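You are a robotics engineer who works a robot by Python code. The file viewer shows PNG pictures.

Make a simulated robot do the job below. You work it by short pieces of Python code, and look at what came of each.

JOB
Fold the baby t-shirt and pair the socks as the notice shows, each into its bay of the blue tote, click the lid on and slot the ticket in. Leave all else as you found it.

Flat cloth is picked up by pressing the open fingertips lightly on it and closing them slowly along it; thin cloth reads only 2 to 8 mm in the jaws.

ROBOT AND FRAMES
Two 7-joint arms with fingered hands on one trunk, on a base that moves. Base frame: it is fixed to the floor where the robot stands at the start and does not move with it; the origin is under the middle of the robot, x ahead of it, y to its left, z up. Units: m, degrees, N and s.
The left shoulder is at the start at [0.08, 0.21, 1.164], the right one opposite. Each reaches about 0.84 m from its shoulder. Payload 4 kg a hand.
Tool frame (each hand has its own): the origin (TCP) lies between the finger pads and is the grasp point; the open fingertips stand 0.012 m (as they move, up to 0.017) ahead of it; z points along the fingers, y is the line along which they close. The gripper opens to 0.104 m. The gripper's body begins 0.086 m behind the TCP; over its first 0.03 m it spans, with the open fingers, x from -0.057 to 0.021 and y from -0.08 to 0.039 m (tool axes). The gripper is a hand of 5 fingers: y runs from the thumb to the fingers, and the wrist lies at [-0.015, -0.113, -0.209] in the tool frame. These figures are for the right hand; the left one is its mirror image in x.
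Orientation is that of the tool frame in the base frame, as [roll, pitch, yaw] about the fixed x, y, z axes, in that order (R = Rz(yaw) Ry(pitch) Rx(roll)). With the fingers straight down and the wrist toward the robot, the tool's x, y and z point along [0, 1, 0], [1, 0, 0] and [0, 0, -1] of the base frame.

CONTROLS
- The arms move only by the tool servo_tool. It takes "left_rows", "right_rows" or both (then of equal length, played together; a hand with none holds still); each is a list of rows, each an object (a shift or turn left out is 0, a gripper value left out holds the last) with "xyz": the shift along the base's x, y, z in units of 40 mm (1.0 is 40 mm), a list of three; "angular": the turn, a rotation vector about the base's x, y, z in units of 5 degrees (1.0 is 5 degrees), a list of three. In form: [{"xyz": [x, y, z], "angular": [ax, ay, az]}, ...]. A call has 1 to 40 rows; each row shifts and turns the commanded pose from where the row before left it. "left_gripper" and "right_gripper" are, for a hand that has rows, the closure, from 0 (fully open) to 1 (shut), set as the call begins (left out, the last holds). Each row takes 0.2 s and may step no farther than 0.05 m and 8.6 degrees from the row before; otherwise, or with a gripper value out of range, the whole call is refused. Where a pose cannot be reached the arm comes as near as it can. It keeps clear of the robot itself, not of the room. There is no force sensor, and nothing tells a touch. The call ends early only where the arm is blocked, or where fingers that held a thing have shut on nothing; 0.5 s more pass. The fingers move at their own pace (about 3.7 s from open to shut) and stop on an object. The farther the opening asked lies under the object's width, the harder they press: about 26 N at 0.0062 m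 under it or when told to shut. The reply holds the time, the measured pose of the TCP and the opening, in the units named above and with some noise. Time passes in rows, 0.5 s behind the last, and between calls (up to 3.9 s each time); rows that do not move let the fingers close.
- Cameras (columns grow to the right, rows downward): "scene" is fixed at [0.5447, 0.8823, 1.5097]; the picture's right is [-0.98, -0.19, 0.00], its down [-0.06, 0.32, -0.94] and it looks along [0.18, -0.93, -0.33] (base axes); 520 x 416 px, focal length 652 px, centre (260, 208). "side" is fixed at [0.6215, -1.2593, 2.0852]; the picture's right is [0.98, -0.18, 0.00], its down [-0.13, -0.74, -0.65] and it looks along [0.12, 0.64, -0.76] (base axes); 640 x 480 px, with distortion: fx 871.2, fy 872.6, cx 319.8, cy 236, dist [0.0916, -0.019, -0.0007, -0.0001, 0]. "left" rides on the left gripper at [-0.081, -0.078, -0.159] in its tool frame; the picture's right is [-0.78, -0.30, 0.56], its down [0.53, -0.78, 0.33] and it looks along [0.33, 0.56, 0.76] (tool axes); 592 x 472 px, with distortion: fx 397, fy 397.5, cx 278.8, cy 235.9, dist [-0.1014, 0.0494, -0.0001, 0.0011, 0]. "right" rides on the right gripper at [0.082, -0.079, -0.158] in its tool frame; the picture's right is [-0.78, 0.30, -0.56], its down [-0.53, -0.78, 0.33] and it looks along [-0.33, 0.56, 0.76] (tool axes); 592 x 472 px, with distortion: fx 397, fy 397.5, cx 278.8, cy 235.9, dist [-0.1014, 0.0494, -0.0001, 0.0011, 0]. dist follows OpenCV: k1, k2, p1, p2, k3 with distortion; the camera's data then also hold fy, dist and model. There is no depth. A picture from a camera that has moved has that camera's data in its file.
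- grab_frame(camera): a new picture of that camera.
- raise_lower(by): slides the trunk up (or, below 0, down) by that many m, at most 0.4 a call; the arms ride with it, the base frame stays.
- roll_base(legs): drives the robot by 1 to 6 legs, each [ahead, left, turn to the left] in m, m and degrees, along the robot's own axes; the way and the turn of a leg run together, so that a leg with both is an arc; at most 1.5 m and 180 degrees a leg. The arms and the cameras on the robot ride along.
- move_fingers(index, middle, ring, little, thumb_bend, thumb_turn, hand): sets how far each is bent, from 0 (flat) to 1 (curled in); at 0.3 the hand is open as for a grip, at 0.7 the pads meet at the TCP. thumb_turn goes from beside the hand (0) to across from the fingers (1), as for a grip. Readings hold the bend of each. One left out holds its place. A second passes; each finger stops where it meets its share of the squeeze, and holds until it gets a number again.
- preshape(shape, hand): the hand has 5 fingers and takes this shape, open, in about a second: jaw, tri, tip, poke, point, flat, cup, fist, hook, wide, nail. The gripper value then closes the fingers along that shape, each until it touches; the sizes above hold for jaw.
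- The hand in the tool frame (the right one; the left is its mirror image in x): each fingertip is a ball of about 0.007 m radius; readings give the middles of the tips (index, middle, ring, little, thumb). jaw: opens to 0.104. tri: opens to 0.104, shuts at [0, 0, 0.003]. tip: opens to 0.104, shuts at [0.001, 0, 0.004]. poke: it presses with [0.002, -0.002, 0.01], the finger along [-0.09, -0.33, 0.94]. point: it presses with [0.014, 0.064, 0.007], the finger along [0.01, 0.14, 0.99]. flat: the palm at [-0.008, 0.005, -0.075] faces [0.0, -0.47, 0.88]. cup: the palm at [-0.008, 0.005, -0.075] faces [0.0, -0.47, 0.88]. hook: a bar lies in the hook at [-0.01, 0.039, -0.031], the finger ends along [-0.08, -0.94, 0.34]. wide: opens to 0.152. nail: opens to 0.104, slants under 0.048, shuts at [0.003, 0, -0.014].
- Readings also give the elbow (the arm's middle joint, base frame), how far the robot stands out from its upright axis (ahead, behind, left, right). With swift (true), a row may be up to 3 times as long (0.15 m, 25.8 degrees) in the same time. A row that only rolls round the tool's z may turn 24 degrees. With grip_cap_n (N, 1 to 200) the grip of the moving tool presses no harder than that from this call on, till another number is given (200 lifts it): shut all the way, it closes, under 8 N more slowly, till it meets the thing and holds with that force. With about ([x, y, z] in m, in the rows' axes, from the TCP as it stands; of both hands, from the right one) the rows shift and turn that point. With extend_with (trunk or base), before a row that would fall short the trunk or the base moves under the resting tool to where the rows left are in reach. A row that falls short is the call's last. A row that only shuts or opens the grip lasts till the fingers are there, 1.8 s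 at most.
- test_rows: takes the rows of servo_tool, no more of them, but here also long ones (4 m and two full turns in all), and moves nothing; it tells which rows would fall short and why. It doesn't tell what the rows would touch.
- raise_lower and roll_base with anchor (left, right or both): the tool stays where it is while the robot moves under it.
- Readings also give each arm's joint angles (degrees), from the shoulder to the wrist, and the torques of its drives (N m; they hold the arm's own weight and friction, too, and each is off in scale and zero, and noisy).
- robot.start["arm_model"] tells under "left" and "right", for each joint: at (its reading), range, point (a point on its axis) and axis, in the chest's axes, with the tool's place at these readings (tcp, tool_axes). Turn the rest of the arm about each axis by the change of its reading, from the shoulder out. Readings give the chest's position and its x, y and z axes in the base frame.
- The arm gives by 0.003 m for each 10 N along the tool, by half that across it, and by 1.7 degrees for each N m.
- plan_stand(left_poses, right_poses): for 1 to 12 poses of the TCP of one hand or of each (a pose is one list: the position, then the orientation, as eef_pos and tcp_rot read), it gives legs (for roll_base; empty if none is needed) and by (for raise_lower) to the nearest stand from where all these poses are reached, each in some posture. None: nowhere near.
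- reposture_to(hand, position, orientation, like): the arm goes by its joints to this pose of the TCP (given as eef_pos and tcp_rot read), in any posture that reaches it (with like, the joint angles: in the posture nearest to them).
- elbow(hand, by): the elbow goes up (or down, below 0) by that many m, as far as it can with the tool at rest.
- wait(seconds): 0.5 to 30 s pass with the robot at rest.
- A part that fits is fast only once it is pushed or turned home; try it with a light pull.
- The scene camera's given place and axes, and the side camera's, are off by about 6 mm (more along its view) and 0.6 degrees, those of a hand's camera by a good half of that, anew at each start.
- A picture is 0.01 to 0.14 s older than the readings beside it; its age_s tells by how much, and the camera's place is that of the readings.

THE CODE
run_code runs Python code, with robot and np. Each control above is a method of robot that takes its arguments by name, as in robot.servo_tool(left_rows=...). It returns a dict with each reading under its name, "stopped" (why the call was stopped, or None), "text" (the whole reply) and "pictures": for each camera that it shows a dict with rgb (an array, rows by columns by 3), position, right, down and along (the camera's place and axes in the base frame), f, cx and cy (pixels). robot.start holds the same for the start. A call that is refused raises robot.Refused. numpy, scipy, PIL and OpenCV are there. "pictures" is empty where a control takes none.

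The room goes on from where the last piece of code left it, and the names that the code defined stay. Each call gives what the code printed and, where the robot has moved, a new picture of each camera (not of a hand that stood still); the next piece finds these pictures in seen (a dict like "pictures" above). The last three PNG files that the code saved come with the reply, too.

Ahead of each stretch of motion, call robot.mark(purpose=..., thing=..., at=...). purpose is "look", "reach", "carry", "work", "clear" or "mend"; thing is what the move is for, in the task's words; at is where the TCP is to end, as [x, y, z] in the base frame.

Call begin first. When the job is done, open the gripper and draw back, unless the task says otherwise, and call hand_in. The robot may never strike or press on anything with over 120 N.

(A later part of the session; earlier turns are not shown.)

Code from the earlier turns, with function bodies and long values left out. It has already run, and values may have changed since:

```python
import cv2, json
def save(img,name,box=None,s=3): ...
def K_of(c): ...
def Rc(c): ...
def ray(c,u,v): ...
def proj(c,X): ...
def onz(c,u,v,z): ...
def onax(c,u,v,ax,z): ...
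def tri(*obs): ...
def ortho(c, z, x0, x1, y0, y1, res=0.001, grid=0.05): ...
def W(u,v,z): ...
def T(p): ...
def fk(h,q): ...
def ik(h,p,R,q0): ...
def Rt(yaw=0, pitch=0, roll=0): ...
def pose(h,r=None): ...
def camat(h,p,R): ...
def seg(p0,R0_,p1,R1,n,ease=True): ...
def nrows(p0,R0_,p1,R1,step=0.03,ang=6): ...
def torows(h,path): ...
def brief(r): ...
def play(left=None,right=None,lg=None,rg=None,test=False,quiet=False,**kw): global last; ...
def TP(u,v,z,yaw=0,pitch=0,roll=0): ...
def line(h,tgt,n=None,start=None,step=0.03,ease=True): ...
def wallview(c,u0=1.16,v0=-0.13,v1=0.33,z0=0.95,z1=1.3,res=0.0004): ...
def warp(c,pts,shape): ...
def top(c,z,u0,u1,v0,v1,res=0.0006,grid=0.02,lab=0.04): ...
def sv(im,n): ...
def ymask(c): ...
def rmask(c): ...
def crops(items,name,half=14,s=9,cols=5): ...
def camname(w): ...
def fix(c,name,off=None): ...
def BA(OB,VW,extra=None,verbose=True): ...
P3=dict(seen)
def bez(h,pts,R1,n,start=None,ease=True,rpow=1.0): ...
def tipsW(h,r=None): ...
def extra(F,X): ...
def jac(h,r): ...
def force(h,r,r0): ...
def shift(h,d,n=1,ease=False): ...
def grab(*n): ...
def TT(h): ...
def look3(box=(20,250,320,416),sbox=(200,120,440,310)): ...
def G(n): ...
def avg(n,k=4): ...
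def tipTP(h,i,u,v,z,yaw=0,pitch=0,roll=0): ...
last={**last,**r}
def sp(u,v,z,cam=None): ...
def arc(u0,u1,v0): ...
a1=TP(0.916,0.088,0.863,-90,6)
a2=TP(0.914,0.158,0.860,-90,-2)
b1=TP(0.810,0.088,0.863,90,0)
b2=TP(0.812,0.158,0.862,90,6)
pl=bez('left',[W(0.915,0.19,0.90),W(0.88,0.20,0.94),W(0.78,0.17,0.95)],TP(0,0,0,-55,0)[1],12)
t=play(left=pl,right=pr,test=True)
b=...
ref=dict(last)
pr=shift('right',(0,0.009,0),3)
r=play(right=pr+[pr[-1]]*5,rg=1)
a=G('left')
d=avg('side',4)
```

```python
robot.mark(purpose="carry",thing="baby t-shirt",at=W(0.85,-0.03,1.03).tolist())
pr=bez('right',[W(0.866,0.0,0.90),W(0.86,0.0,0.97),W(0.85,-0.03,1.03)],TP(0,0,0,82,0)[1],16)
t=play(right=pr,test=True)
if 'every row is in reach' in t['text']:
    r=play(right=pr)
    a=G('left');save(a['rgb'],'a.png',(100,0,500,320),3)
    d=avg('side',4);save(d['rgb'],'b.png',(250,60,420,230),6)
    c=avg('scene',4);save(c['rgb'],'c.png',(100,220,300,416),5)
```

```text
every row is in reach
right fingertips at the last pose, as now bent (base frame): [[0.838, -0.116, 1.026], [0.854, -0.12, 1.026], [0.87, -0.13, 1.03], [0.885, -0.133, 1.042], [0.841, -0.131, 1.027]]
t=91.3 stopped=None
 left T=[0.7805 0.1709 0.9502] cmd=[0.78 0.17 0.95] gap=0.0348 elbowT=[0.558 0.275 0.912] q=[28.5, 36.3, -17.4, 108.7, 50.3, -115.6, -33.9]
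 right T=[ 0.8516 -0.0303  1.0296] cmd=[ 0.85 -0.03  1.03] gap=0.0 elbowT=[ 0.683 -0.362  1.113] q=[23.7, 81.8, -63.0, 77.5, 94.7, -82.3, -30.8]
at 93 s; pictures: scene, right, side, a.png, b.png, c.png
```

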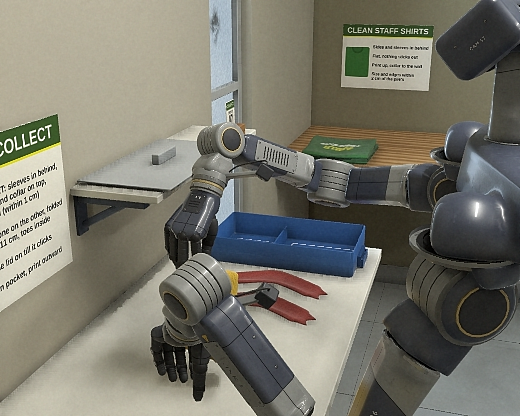

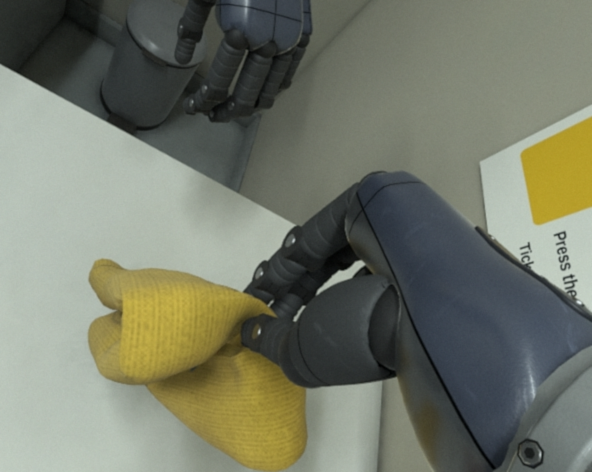

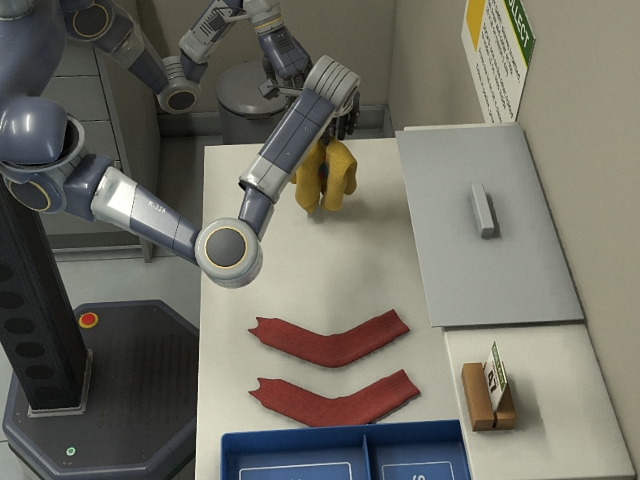

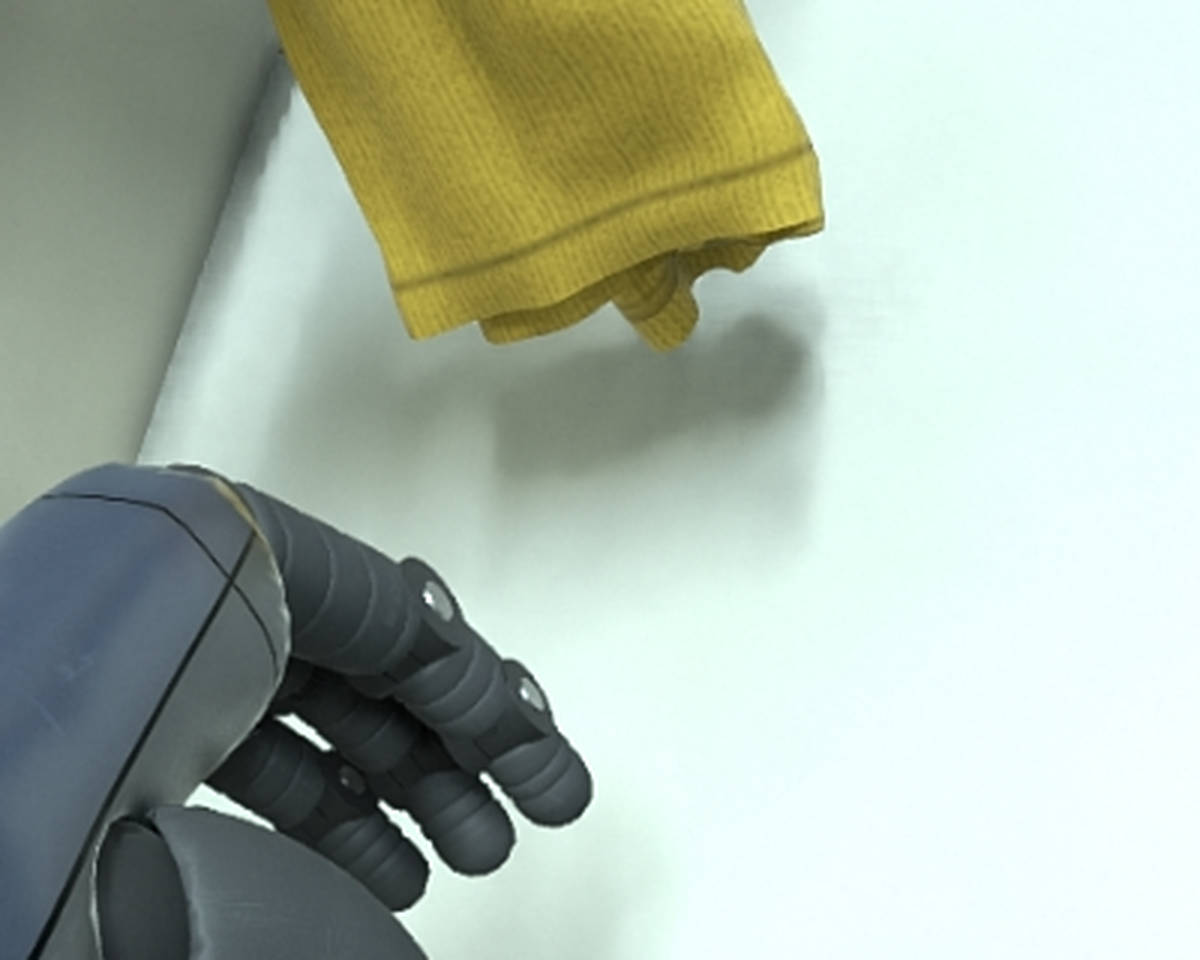

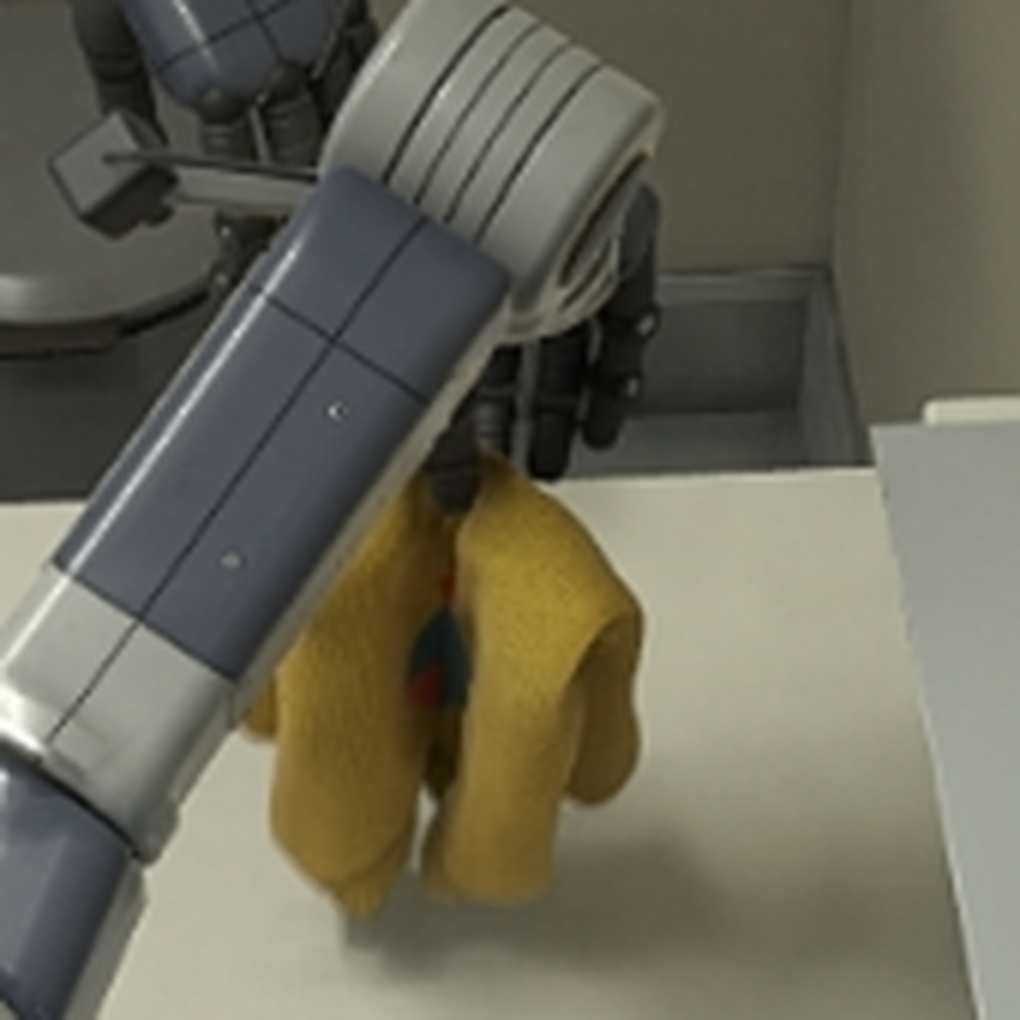

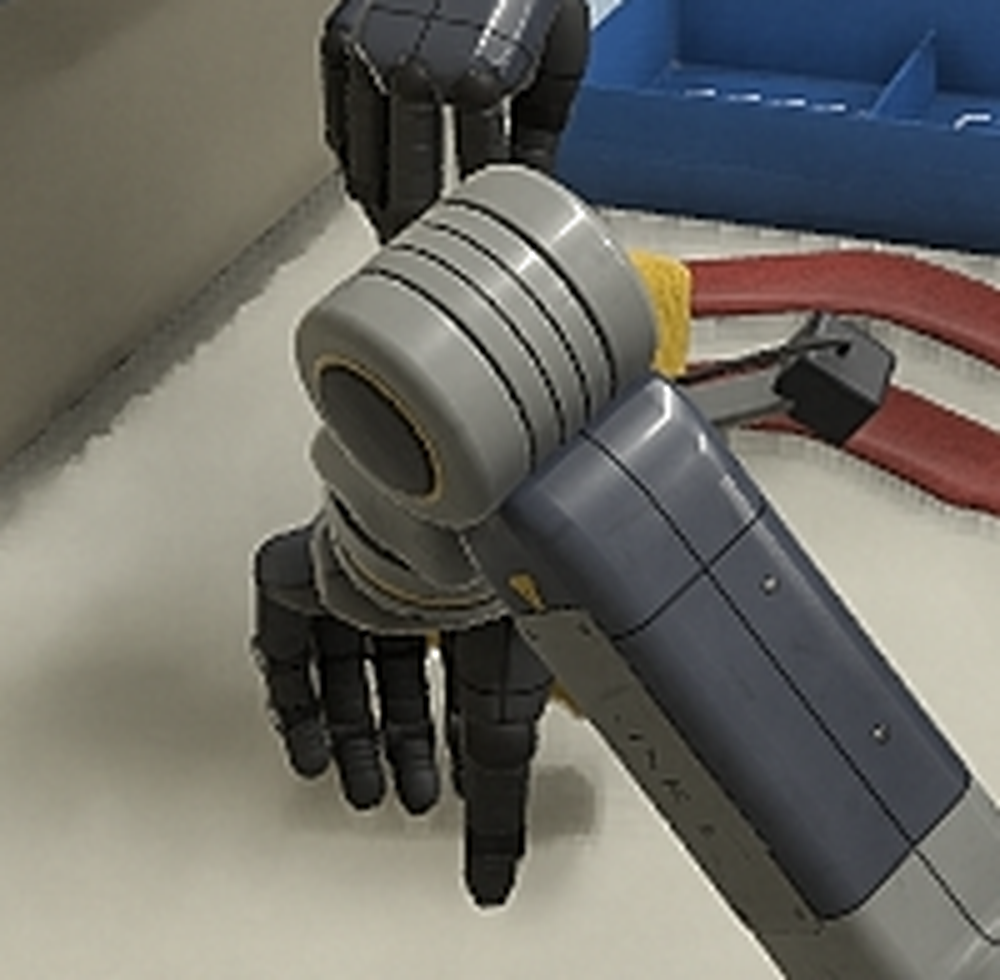

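```python
b=G('right')
for nm,obs in dict(colN=[(a,321.7,116.7),(d,310,212.5)],hemF=[(a,238.3,112.7),(d,350.8,193.8)],hemN=[(a,374,75),(d,293,183),(b,100,260)],shF=[(a,262,114),(d,322,208)]).items():
    X_,e=tri(*obs);print(nm,T(X_),e)
save(b['rgb'],'a.png',(60,230,340,472),4)
sv(top(P3['right'] and fix(P3['right'],'right'),0.824,0.62,1.06,-0.76,-0.5,res=0.0004),'b.png')
```

```text
colN [ 0.8387 -0.0238  0.8358] [0.0194, 0.0194]
hemF [ 0.9122 -0.0156  0.8742] [0.014, 0.014]
hemN [0.7842 0.0012 0.8938] [0.0054, 0.011, 0.0119]
shF [ 0.8717 -0.0212  0.8602] [0.0336, 0.0336]
at 93 s; pictures: a.png, b.png
```

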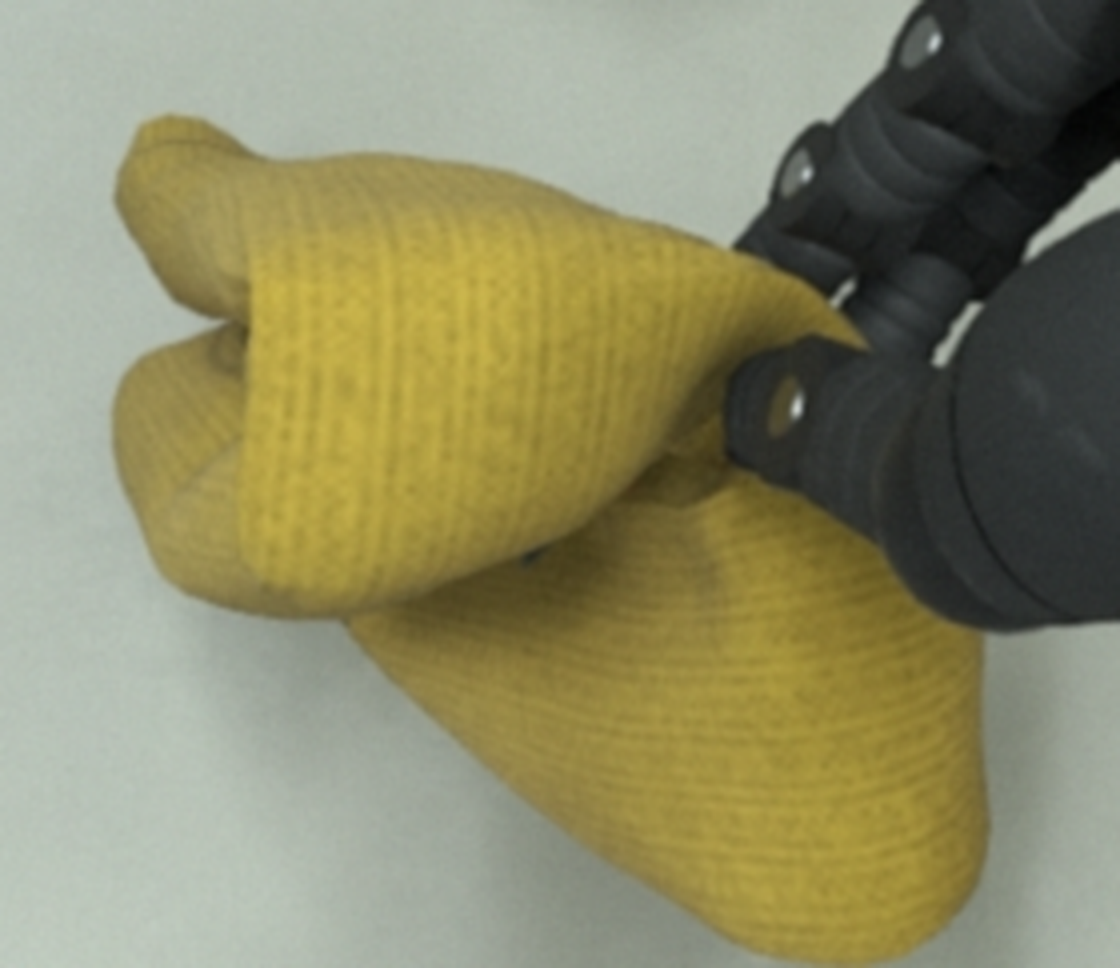

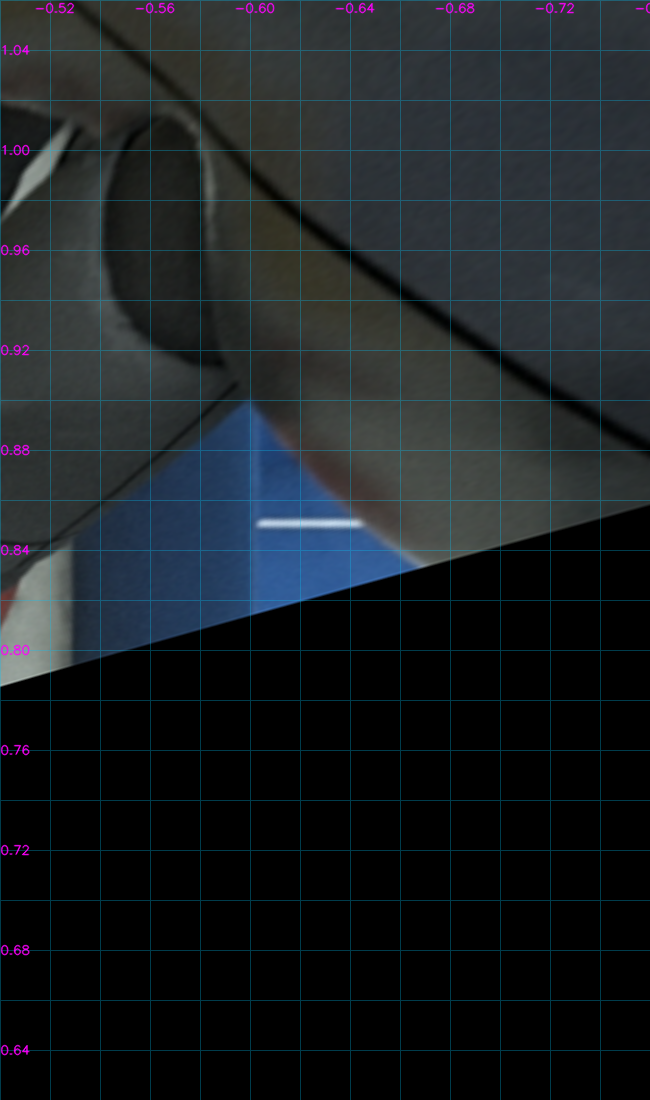

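```python
bay=[W(.66,-.533,.89),W(.66,-.727,.89),W(.872,-.727,.824),W(.872,-.533,.89),W(.66,-.727,.824)]
for tg in [TP(0.78,-0.30,1.0,-65),TP(0.76,-0.33,1.02,-75,10),TP(0.76,-0.35,1.03,-85,10),TP(0.74,-0.38,1.05,-85,5)]:
    c_=camat('left',*tg);print(T(c_['position']),proj(c_,bay).round().astype(int).tolist())
pr=bez('right',[W(0.78,-0.12,1.08),W(0.56,-0.45,1.09),W(0.575,-0.625,1.04)],TP(0,0,0,0,0)[1],30)
pl=bez('left',[W(0.78,0.15,1.0),W(0.78,-0.15,1.03),W(0.76,-0.35,1.03)],TP(0,0,0,-85,10)[1],30)
t=play(left=pl,right=pr,test=True)
```

```text
[ 0.6729 -0.2635  1.1587] [[505, 26], [473, -119], [314, 25], [279, 110], [483, -56]]
[ 0.6541 -0.25    1.1627] [[462, 118], [418, 12], [301, 129], [272, 206], [437, 55]]
[ 0.6696 -0.2528  1.1727] [[431, 145], [371, 53], [271, 171], [255, 249], [393, 89]]
[ 0.6507 -0.2956  1.2013] [[419, 173], [357, 63], [256, 179], [245, 271], [379, 98]]
every row is in reach
left fingertips at the last pose, as now bent (base frame): [[0.711, -0.456, 1.03], [0.728, -0.456, 1.03], [0.744, -0.456, 1.034], [0.76, -0.456, 1.046], [0.718, -0.407, 1.023]]
right fingertips at the last pose, as now bent (base frame): [[0.51, -0.678, 1.036], [0.51, -0.695, 1.036], [0.501, -0.712, 1.04], [0.5, -0.727, 1.052], [0.496, -0.684, 1.037]]
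at 93 s; pictures: scene, side
```

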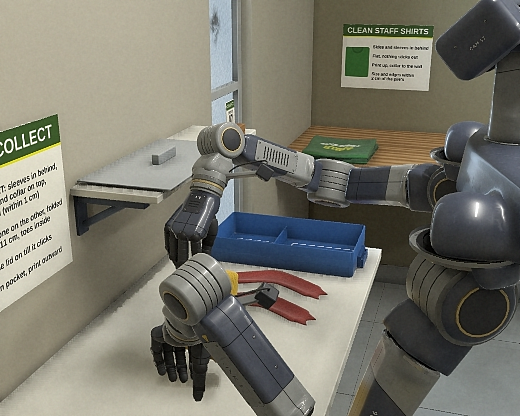

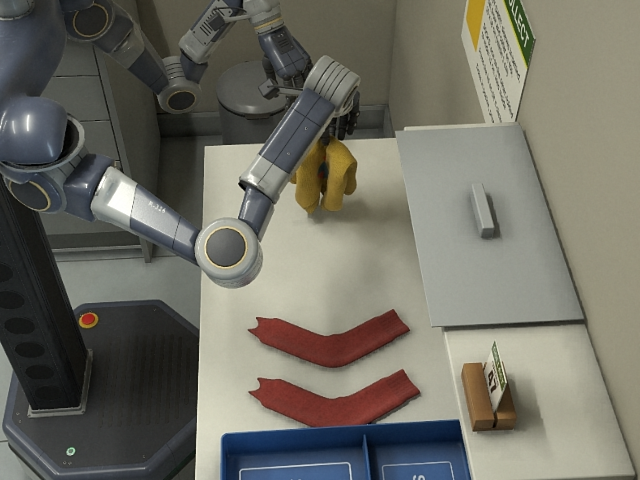

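```python
robot.mark(purpose="carry",thing="baby t-shirt",at=W(0.595,-0.628,1.01).tolist())
pr=bez('right',[W(0.78,-0.12,1.08),W(0.57,-0.40,1.10),W(0.56,-0.628,1.07),W(0.59,-0.628,1.012)],TP(0,0,0,0,0)[1],32)
pl=bez('left',[W(0.78,0.17,1.0),W(0.78,0.05,1.03),W(0.77,-0.2,1.03),W(0.76,-0.34,1.03)],TP(0,0,0,-85,10)[1],32)
t=play(left=pl,right=pr,test=True)
if 'every row is in reach' in t['text']:
    r=play(left=pl,right=pr)
    c=avg('scene',4);save(c['rgb'],'c.png',(230,120,450,320),5)
```

```text
every row is in reach
left fingertips at the last pose, as now bent (base frame): [[0.712, -0.446, 1.03], [0.729, -0.446, 1.03], [0.745, -0.446, 1.034], [0.761, -0.446, 1.046], [0.719, -0.397, 1.023]]
right fingertips at the last pose, as now bent (base frame): [[0.525, -0.683, 1.008], [0.524, -0.7, 1.008], [0.515, -0.717, 1.012], [0.515, -0.732, 1.024], [0.511, -0.688, 1.009]]
t=100.4 stopped=None
 left T=[ 0.7611 -0.3392  1.0301] cmd=[ 0.76 -0.34  1.03] gap=0.0348 elbowT=[0.68  0.068 1.082] q=[-28.4, 76.7, -46.8, 55.1, 63.0, -68.8, -15.0]
 right T=[ 0.5915 -0.628   1.0118] cmd=[ 0.59  -0.628  1.012] gap=0.0 elbowT=[ 0.336 -0.475  1.015] q=[106.0, 63.2, -36.8, 83.5, 75.3, -104.9, -39.0]
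at 101 s; pictures: scene, right, left, side, c.png
```

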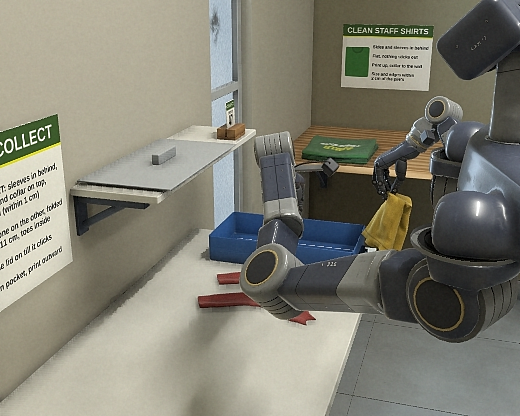

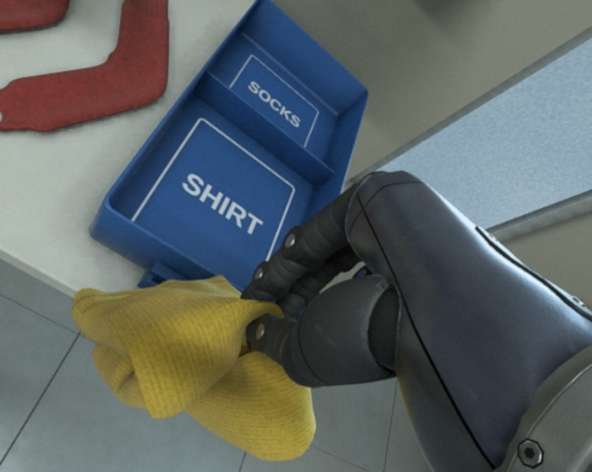

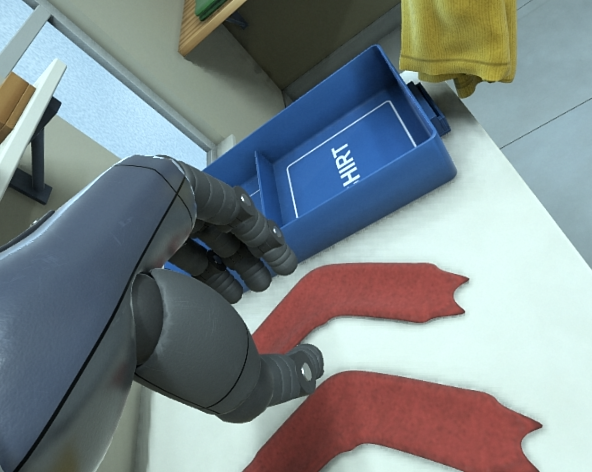

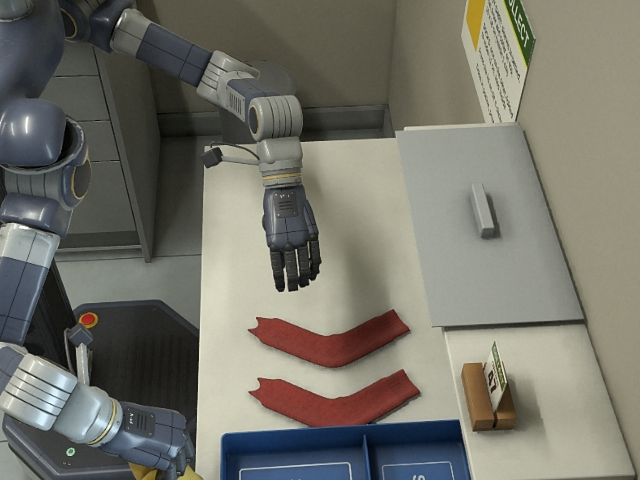

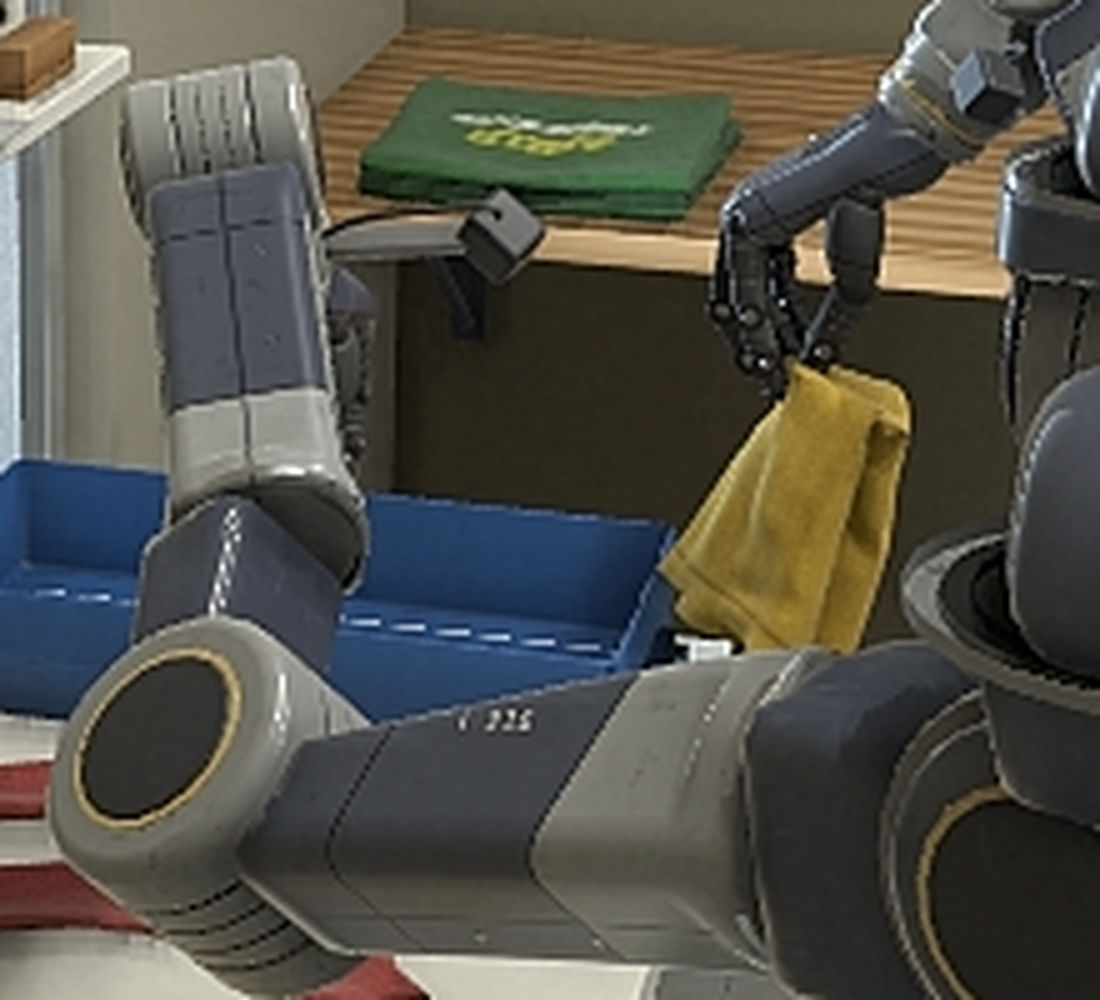

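```python
P5={k:robot.grab_frame(camera=k)['pictures'][k] for k in('left','right')}
for k in P5:
    P5[k]=dict(P5[k]);P5[k]['rgb']=np.mean([P5[k]['rgb']]+[robot.grab_frame(camera=k)['pictures'][k]['rgb'] for _ in range(3)],0).astype('u1')
a,b=fix(P5['left'],'left'),fix(P5['right'],'right')
X_,e=tri((c,362.3,234),(a,399,71),(b,221,276));print('bulge',T(X_),e)
X_,e=tri((a,465,97),(b,150,392));print('low',T(X_),e)
sv(np.hstack([top(a,0.890,0.60,1.06,-0.77,-0.49,res=0.0005),top(b,0.890,0.60,1.06,-0.77,-0.49,res=0.0005)]),'a.png')
sv(np.hstack([top(a,0.825,0.60,1.06,-0.77,-0.49,res=0.0005),top(b,0.825,0.60,1.06,-0.77,-0.49,res=0.0005)]),'b.png')
sv(np.hstack([cv2.resize(a['rgb'][40:190,360:480],None,fx=6,fy=6,interpolation=cv2.INTER_CUBIC),cv2.resize(b['rgb'][170:320,80:220],None,fx=6,fy=6,interpolation=cv2.INTER_CUBIC)]),'c.png')
```

```text
bulge [ 0.6534 -0.6366  0.8979] [0.0034, 0.0027, 0.0008]
low [ 0.5857 -0.6622  0.7826] [0.0169, 0.0169]
at 101 s; pictures: a.png, b.png, c.png
```

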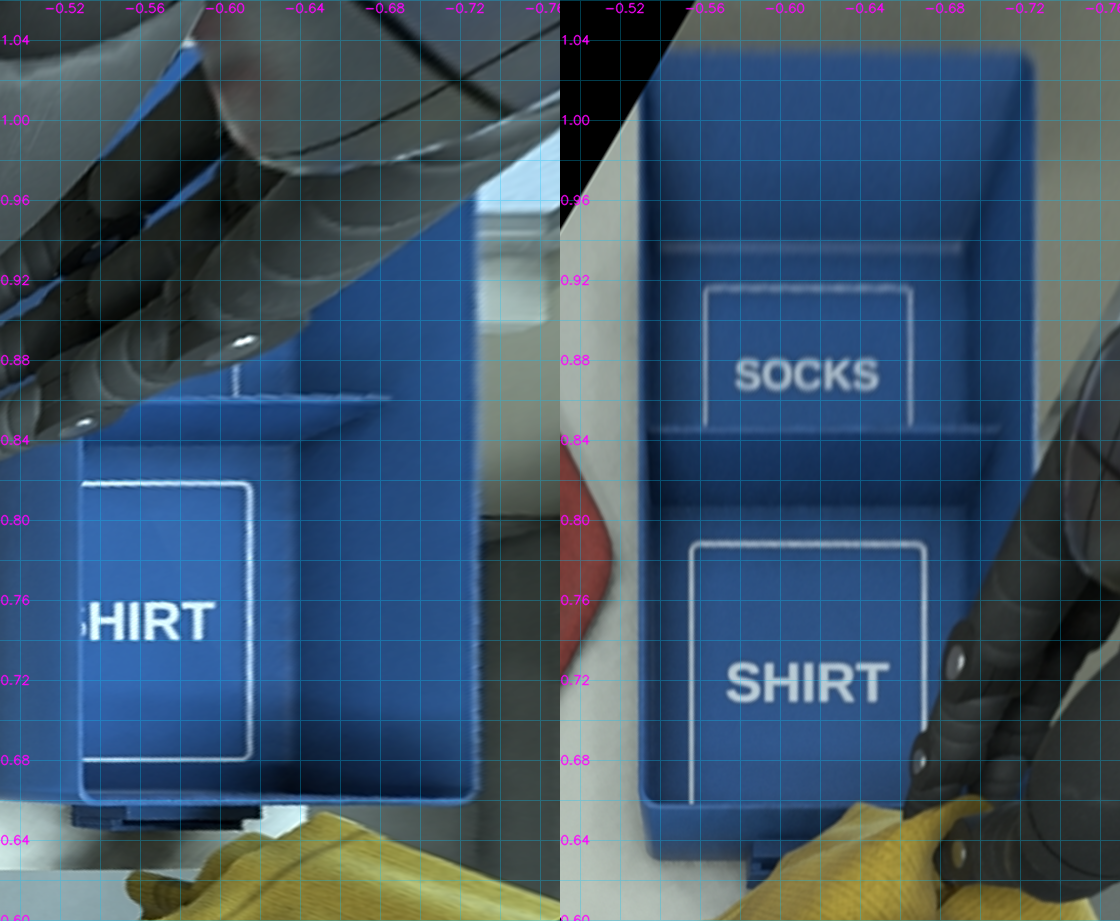

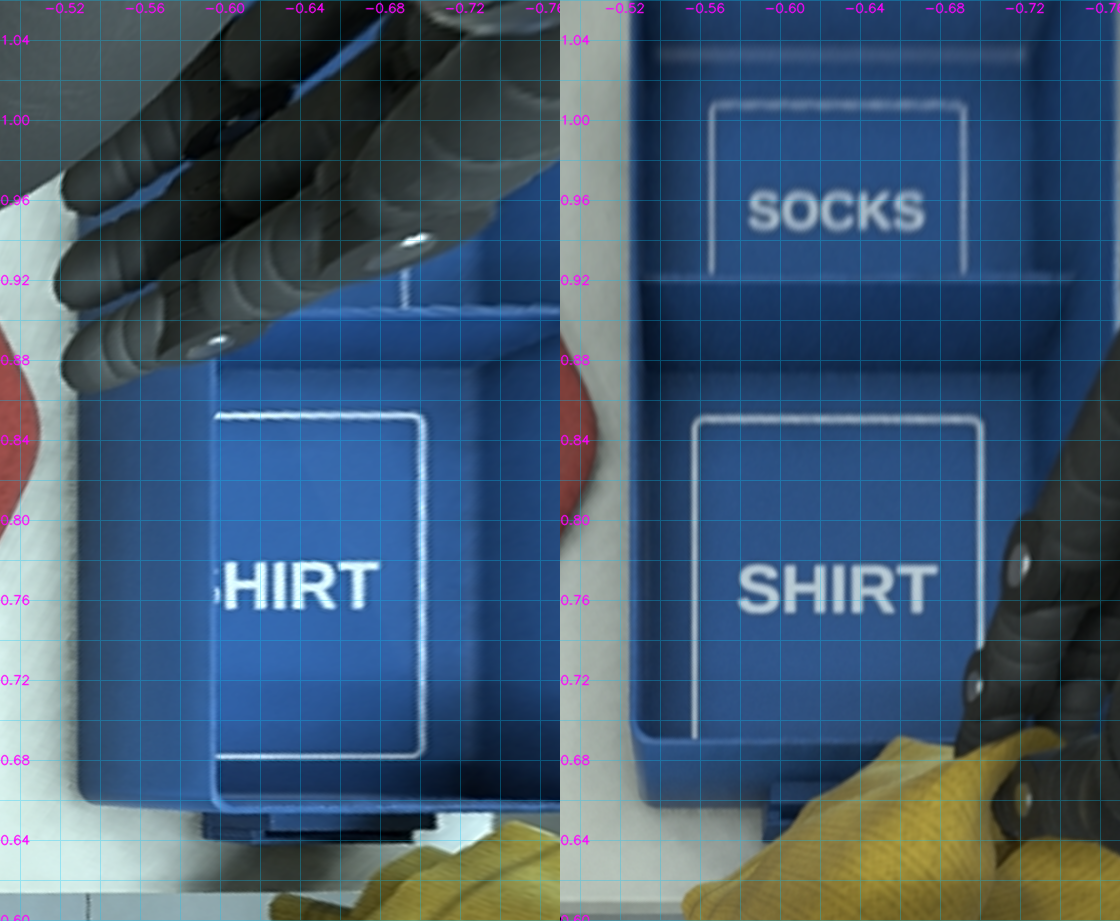

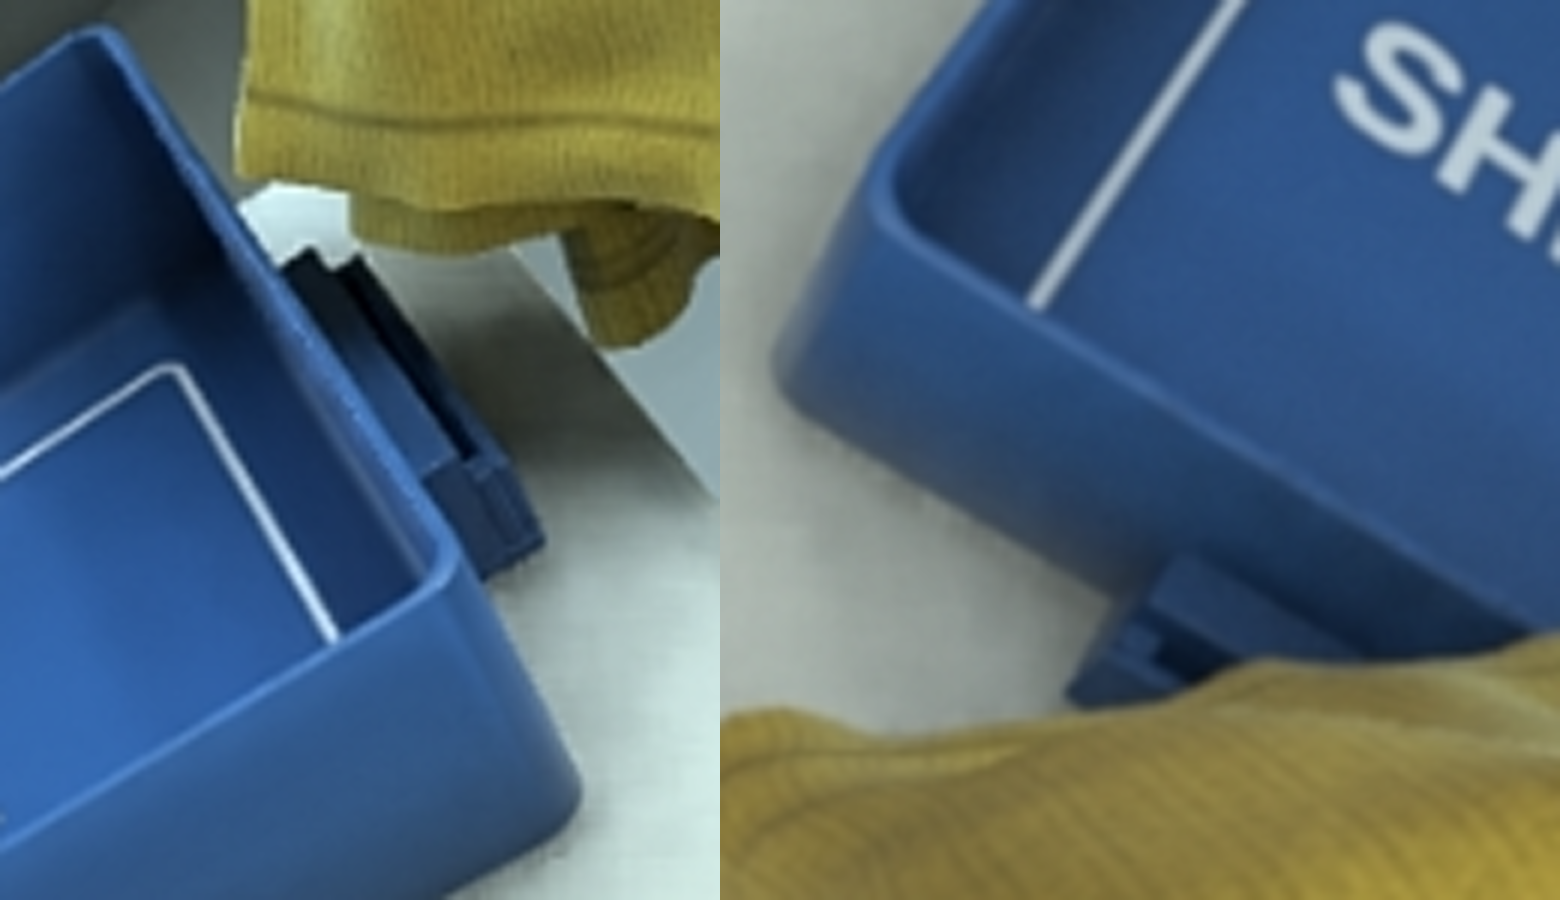

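```python
robot.mark(purpose="carry",thing="baby t-shirt",at=W(0.75,-0.629,0.94).tolist())
pr=bez('right',[W(0.565,-0.628,0.975),W(0.60,-0.628,0.965),W(0.70,-0.629,0.955),W(0.75,-0.629,0.94)],TP(0,0,0,0,-5)[1],18)
print([T(p).round(3).tolist() for p,R in pr[::2]])
t=play(right=pr,test=True)
def toteview():
    a=G('left');save(a['rgb'],'a.png',(230,0,540,260),4)
    c=avg('scene',4);save(c['rgb'],'c.png',(260,160,420,300),7)
if 'every row is in reach' in t['text']:
    r=play(right=pr);toteview()
```

```text
[[0.587, -0.628, 1.007], [0.583, -0.628, 0.997], [0.586, -0.628, 0.985], [0.599, -0.628, 0.975], [0.625, -0.628, 0.966], [0.659, -0.629, 0.959], [0.694, -0.629, 0.952], [0.723, -0.629, 0.947], [0.743, -0.629, 0.942]]
every row is in reach
right fingertips at the last pose, as now bent (base frame): [[0.684, -0.701, 0.935], [0.684, -0.72, 0.934], [0.674, -0.736, 0.94], [0.675, -0.751, 0.952], [0.671, -0.71, 0.937]]
t=105.4 stopped=None
 left T=[ 0.7611 -0.339   1.0294] cmd=[ 0.76 -0.34  1.03] gap=0.0348 elbowT=[0.679 0.069 1.082] q=[-28.3, 76.5, -46.9, 55.4, 62.9, -68.7, -14.8]
 right T=[ 0.7517 -0.6289  0.9394] cmd=[ 0.75  -0.629  0.94 ] gap=0.0 elbowT=[ 0.436 -0.49   1.019] q=[83.5, 63.6, -44.3, 67.9, 62.7, -88.7, -33.6]
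at 106 s; pictures: scene, right, side, a.png, c.png
```

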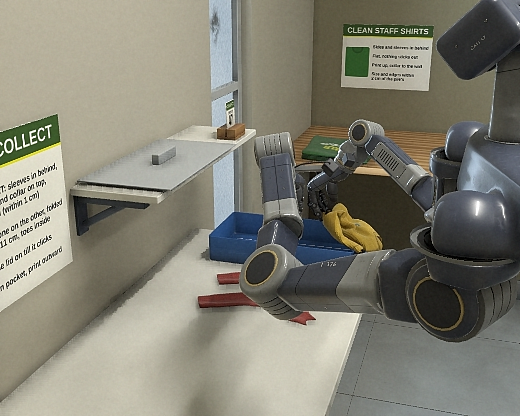

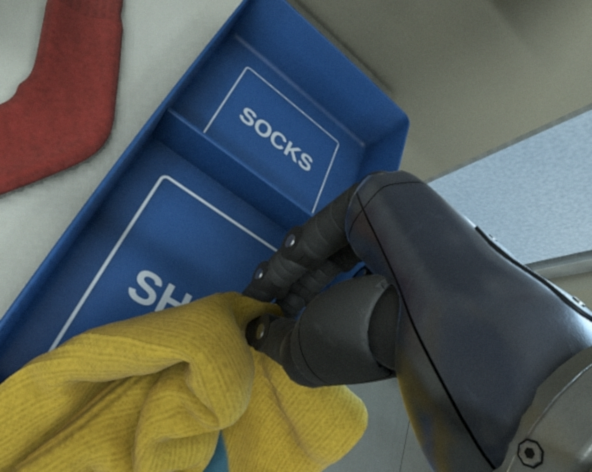

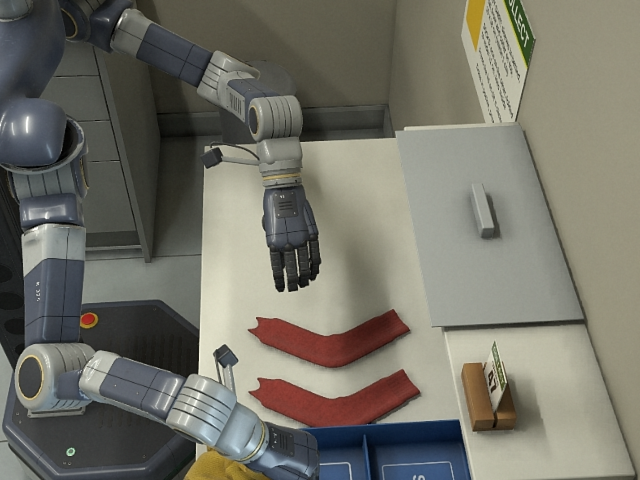

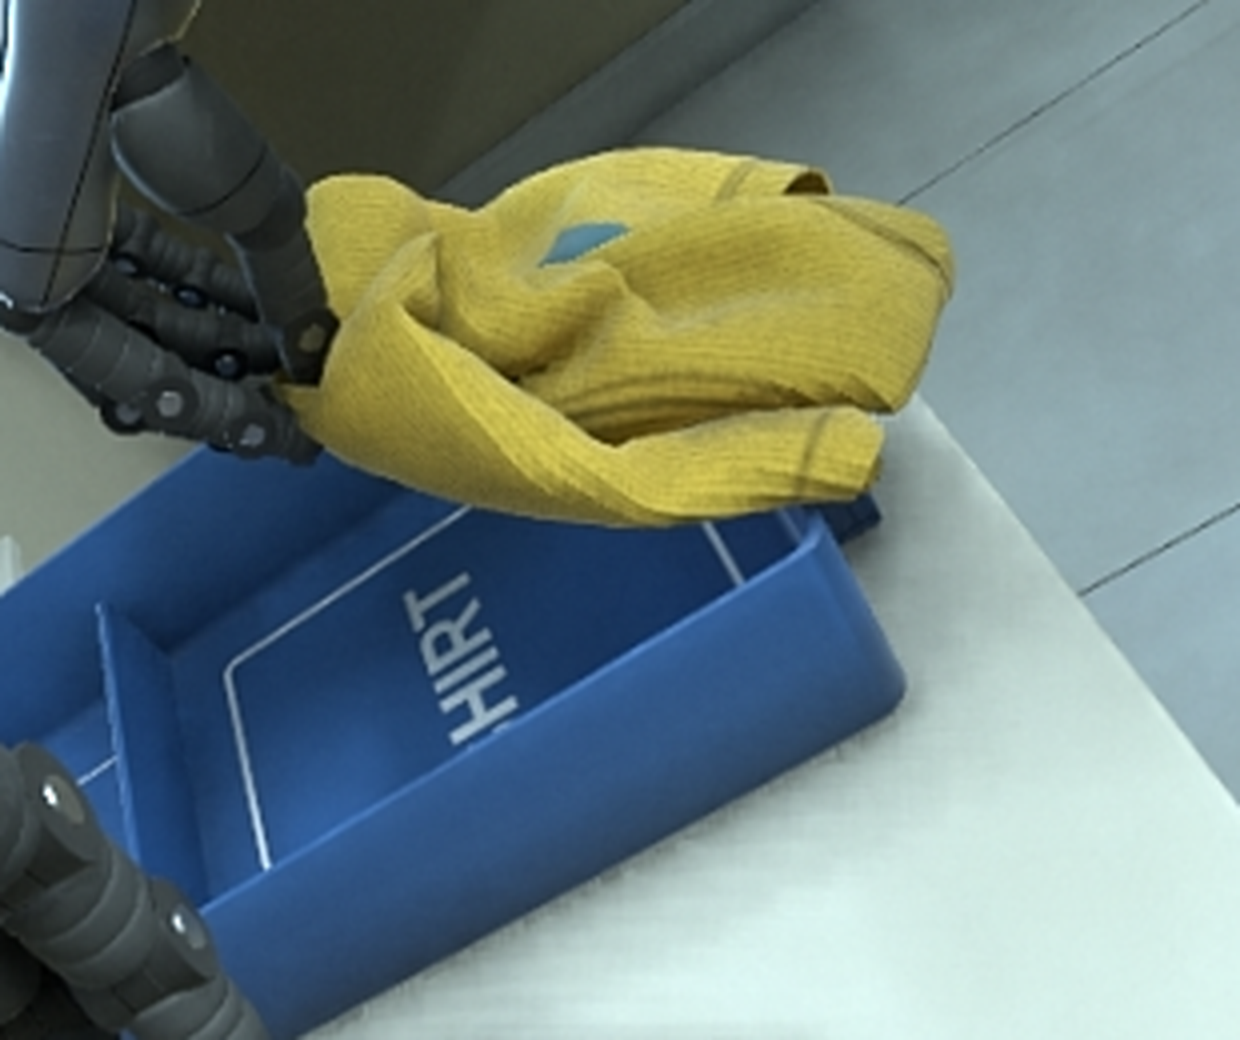

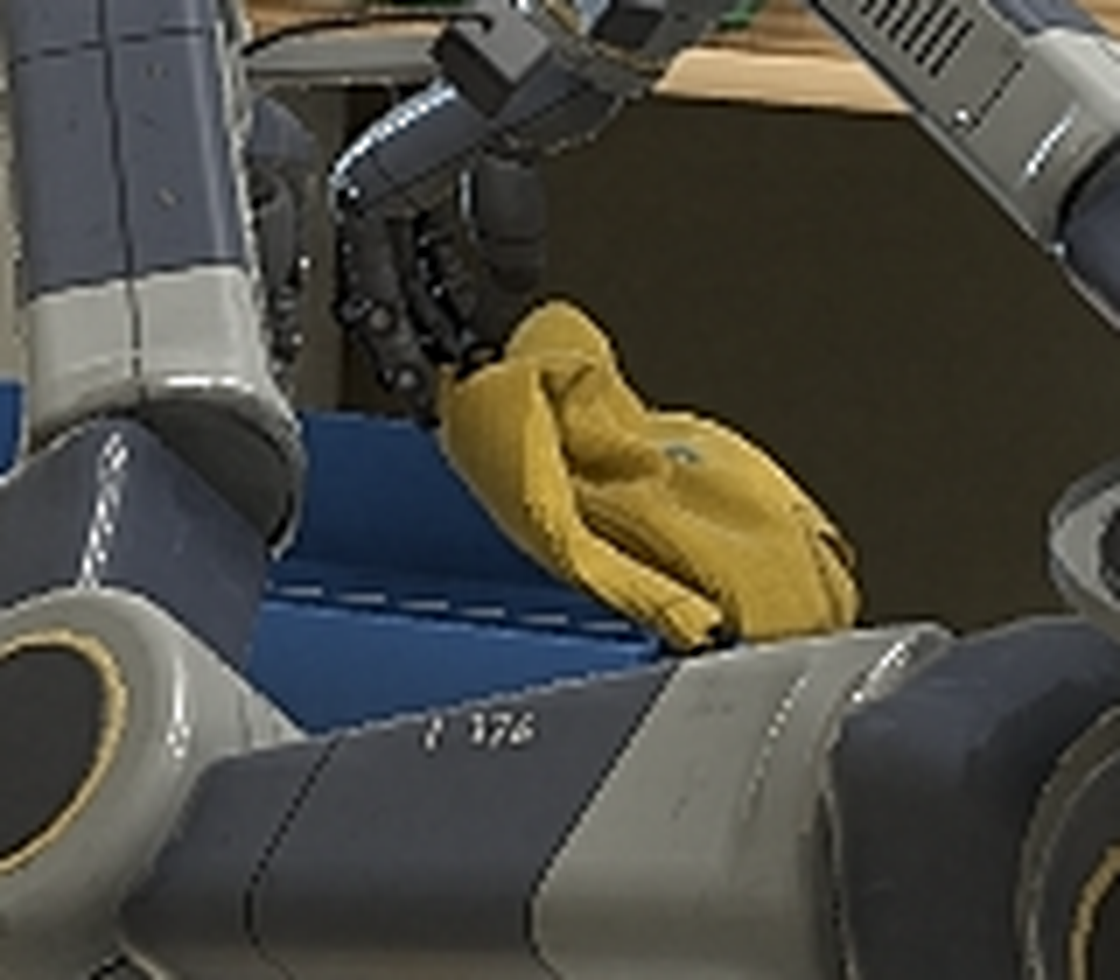

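```python
robot.mark(purpose="carry",thing="baby t-shirt",at=W(0.855,-0.629,0.898).tolist())
pr=bez('right',[W(0.80,-0.629,0.915),W(0.855,-0.629,0.898)],TP(0,0,0,0,-8)[1],12)
t=play(right=pr,test=True)
if 'every row is in reach' in t['text']:
    r=play(right=pr);toteview()
```

```text
every row is in reach
right fingertips at the last pose, as now bent (base frame): [[0.788, -0.713, 0.893], [0.788, -0.731, 0.892], [0.779, -0.747, 0.898], [0.78, -0.762, 0.91], [0.775, -0.722, 0.896]]
t=108.7 stopped=None
 left T=[ 0.761  -0.3389  1.0295] cmd=[ 0.76 -0.34  1.03] gap=0.0348 elbowT=[0.679 0.069 1.082] q=[-28.3, 76.5, -46.9, 55.5, 62.9, -68.8, -14.8]
 right T=[ 0.8568 -0.6289  0.8979] cmd=[ 0.855 -0.629  0.898] gap=0.0 elbowT=[ 0.527 -0.484  1.049] q=[64.5, 70.1, -44.6, 42.5, 59.1, -77.7, -35.7]
at 109 s; pictures: scene, right, side, a.png, c.png
```

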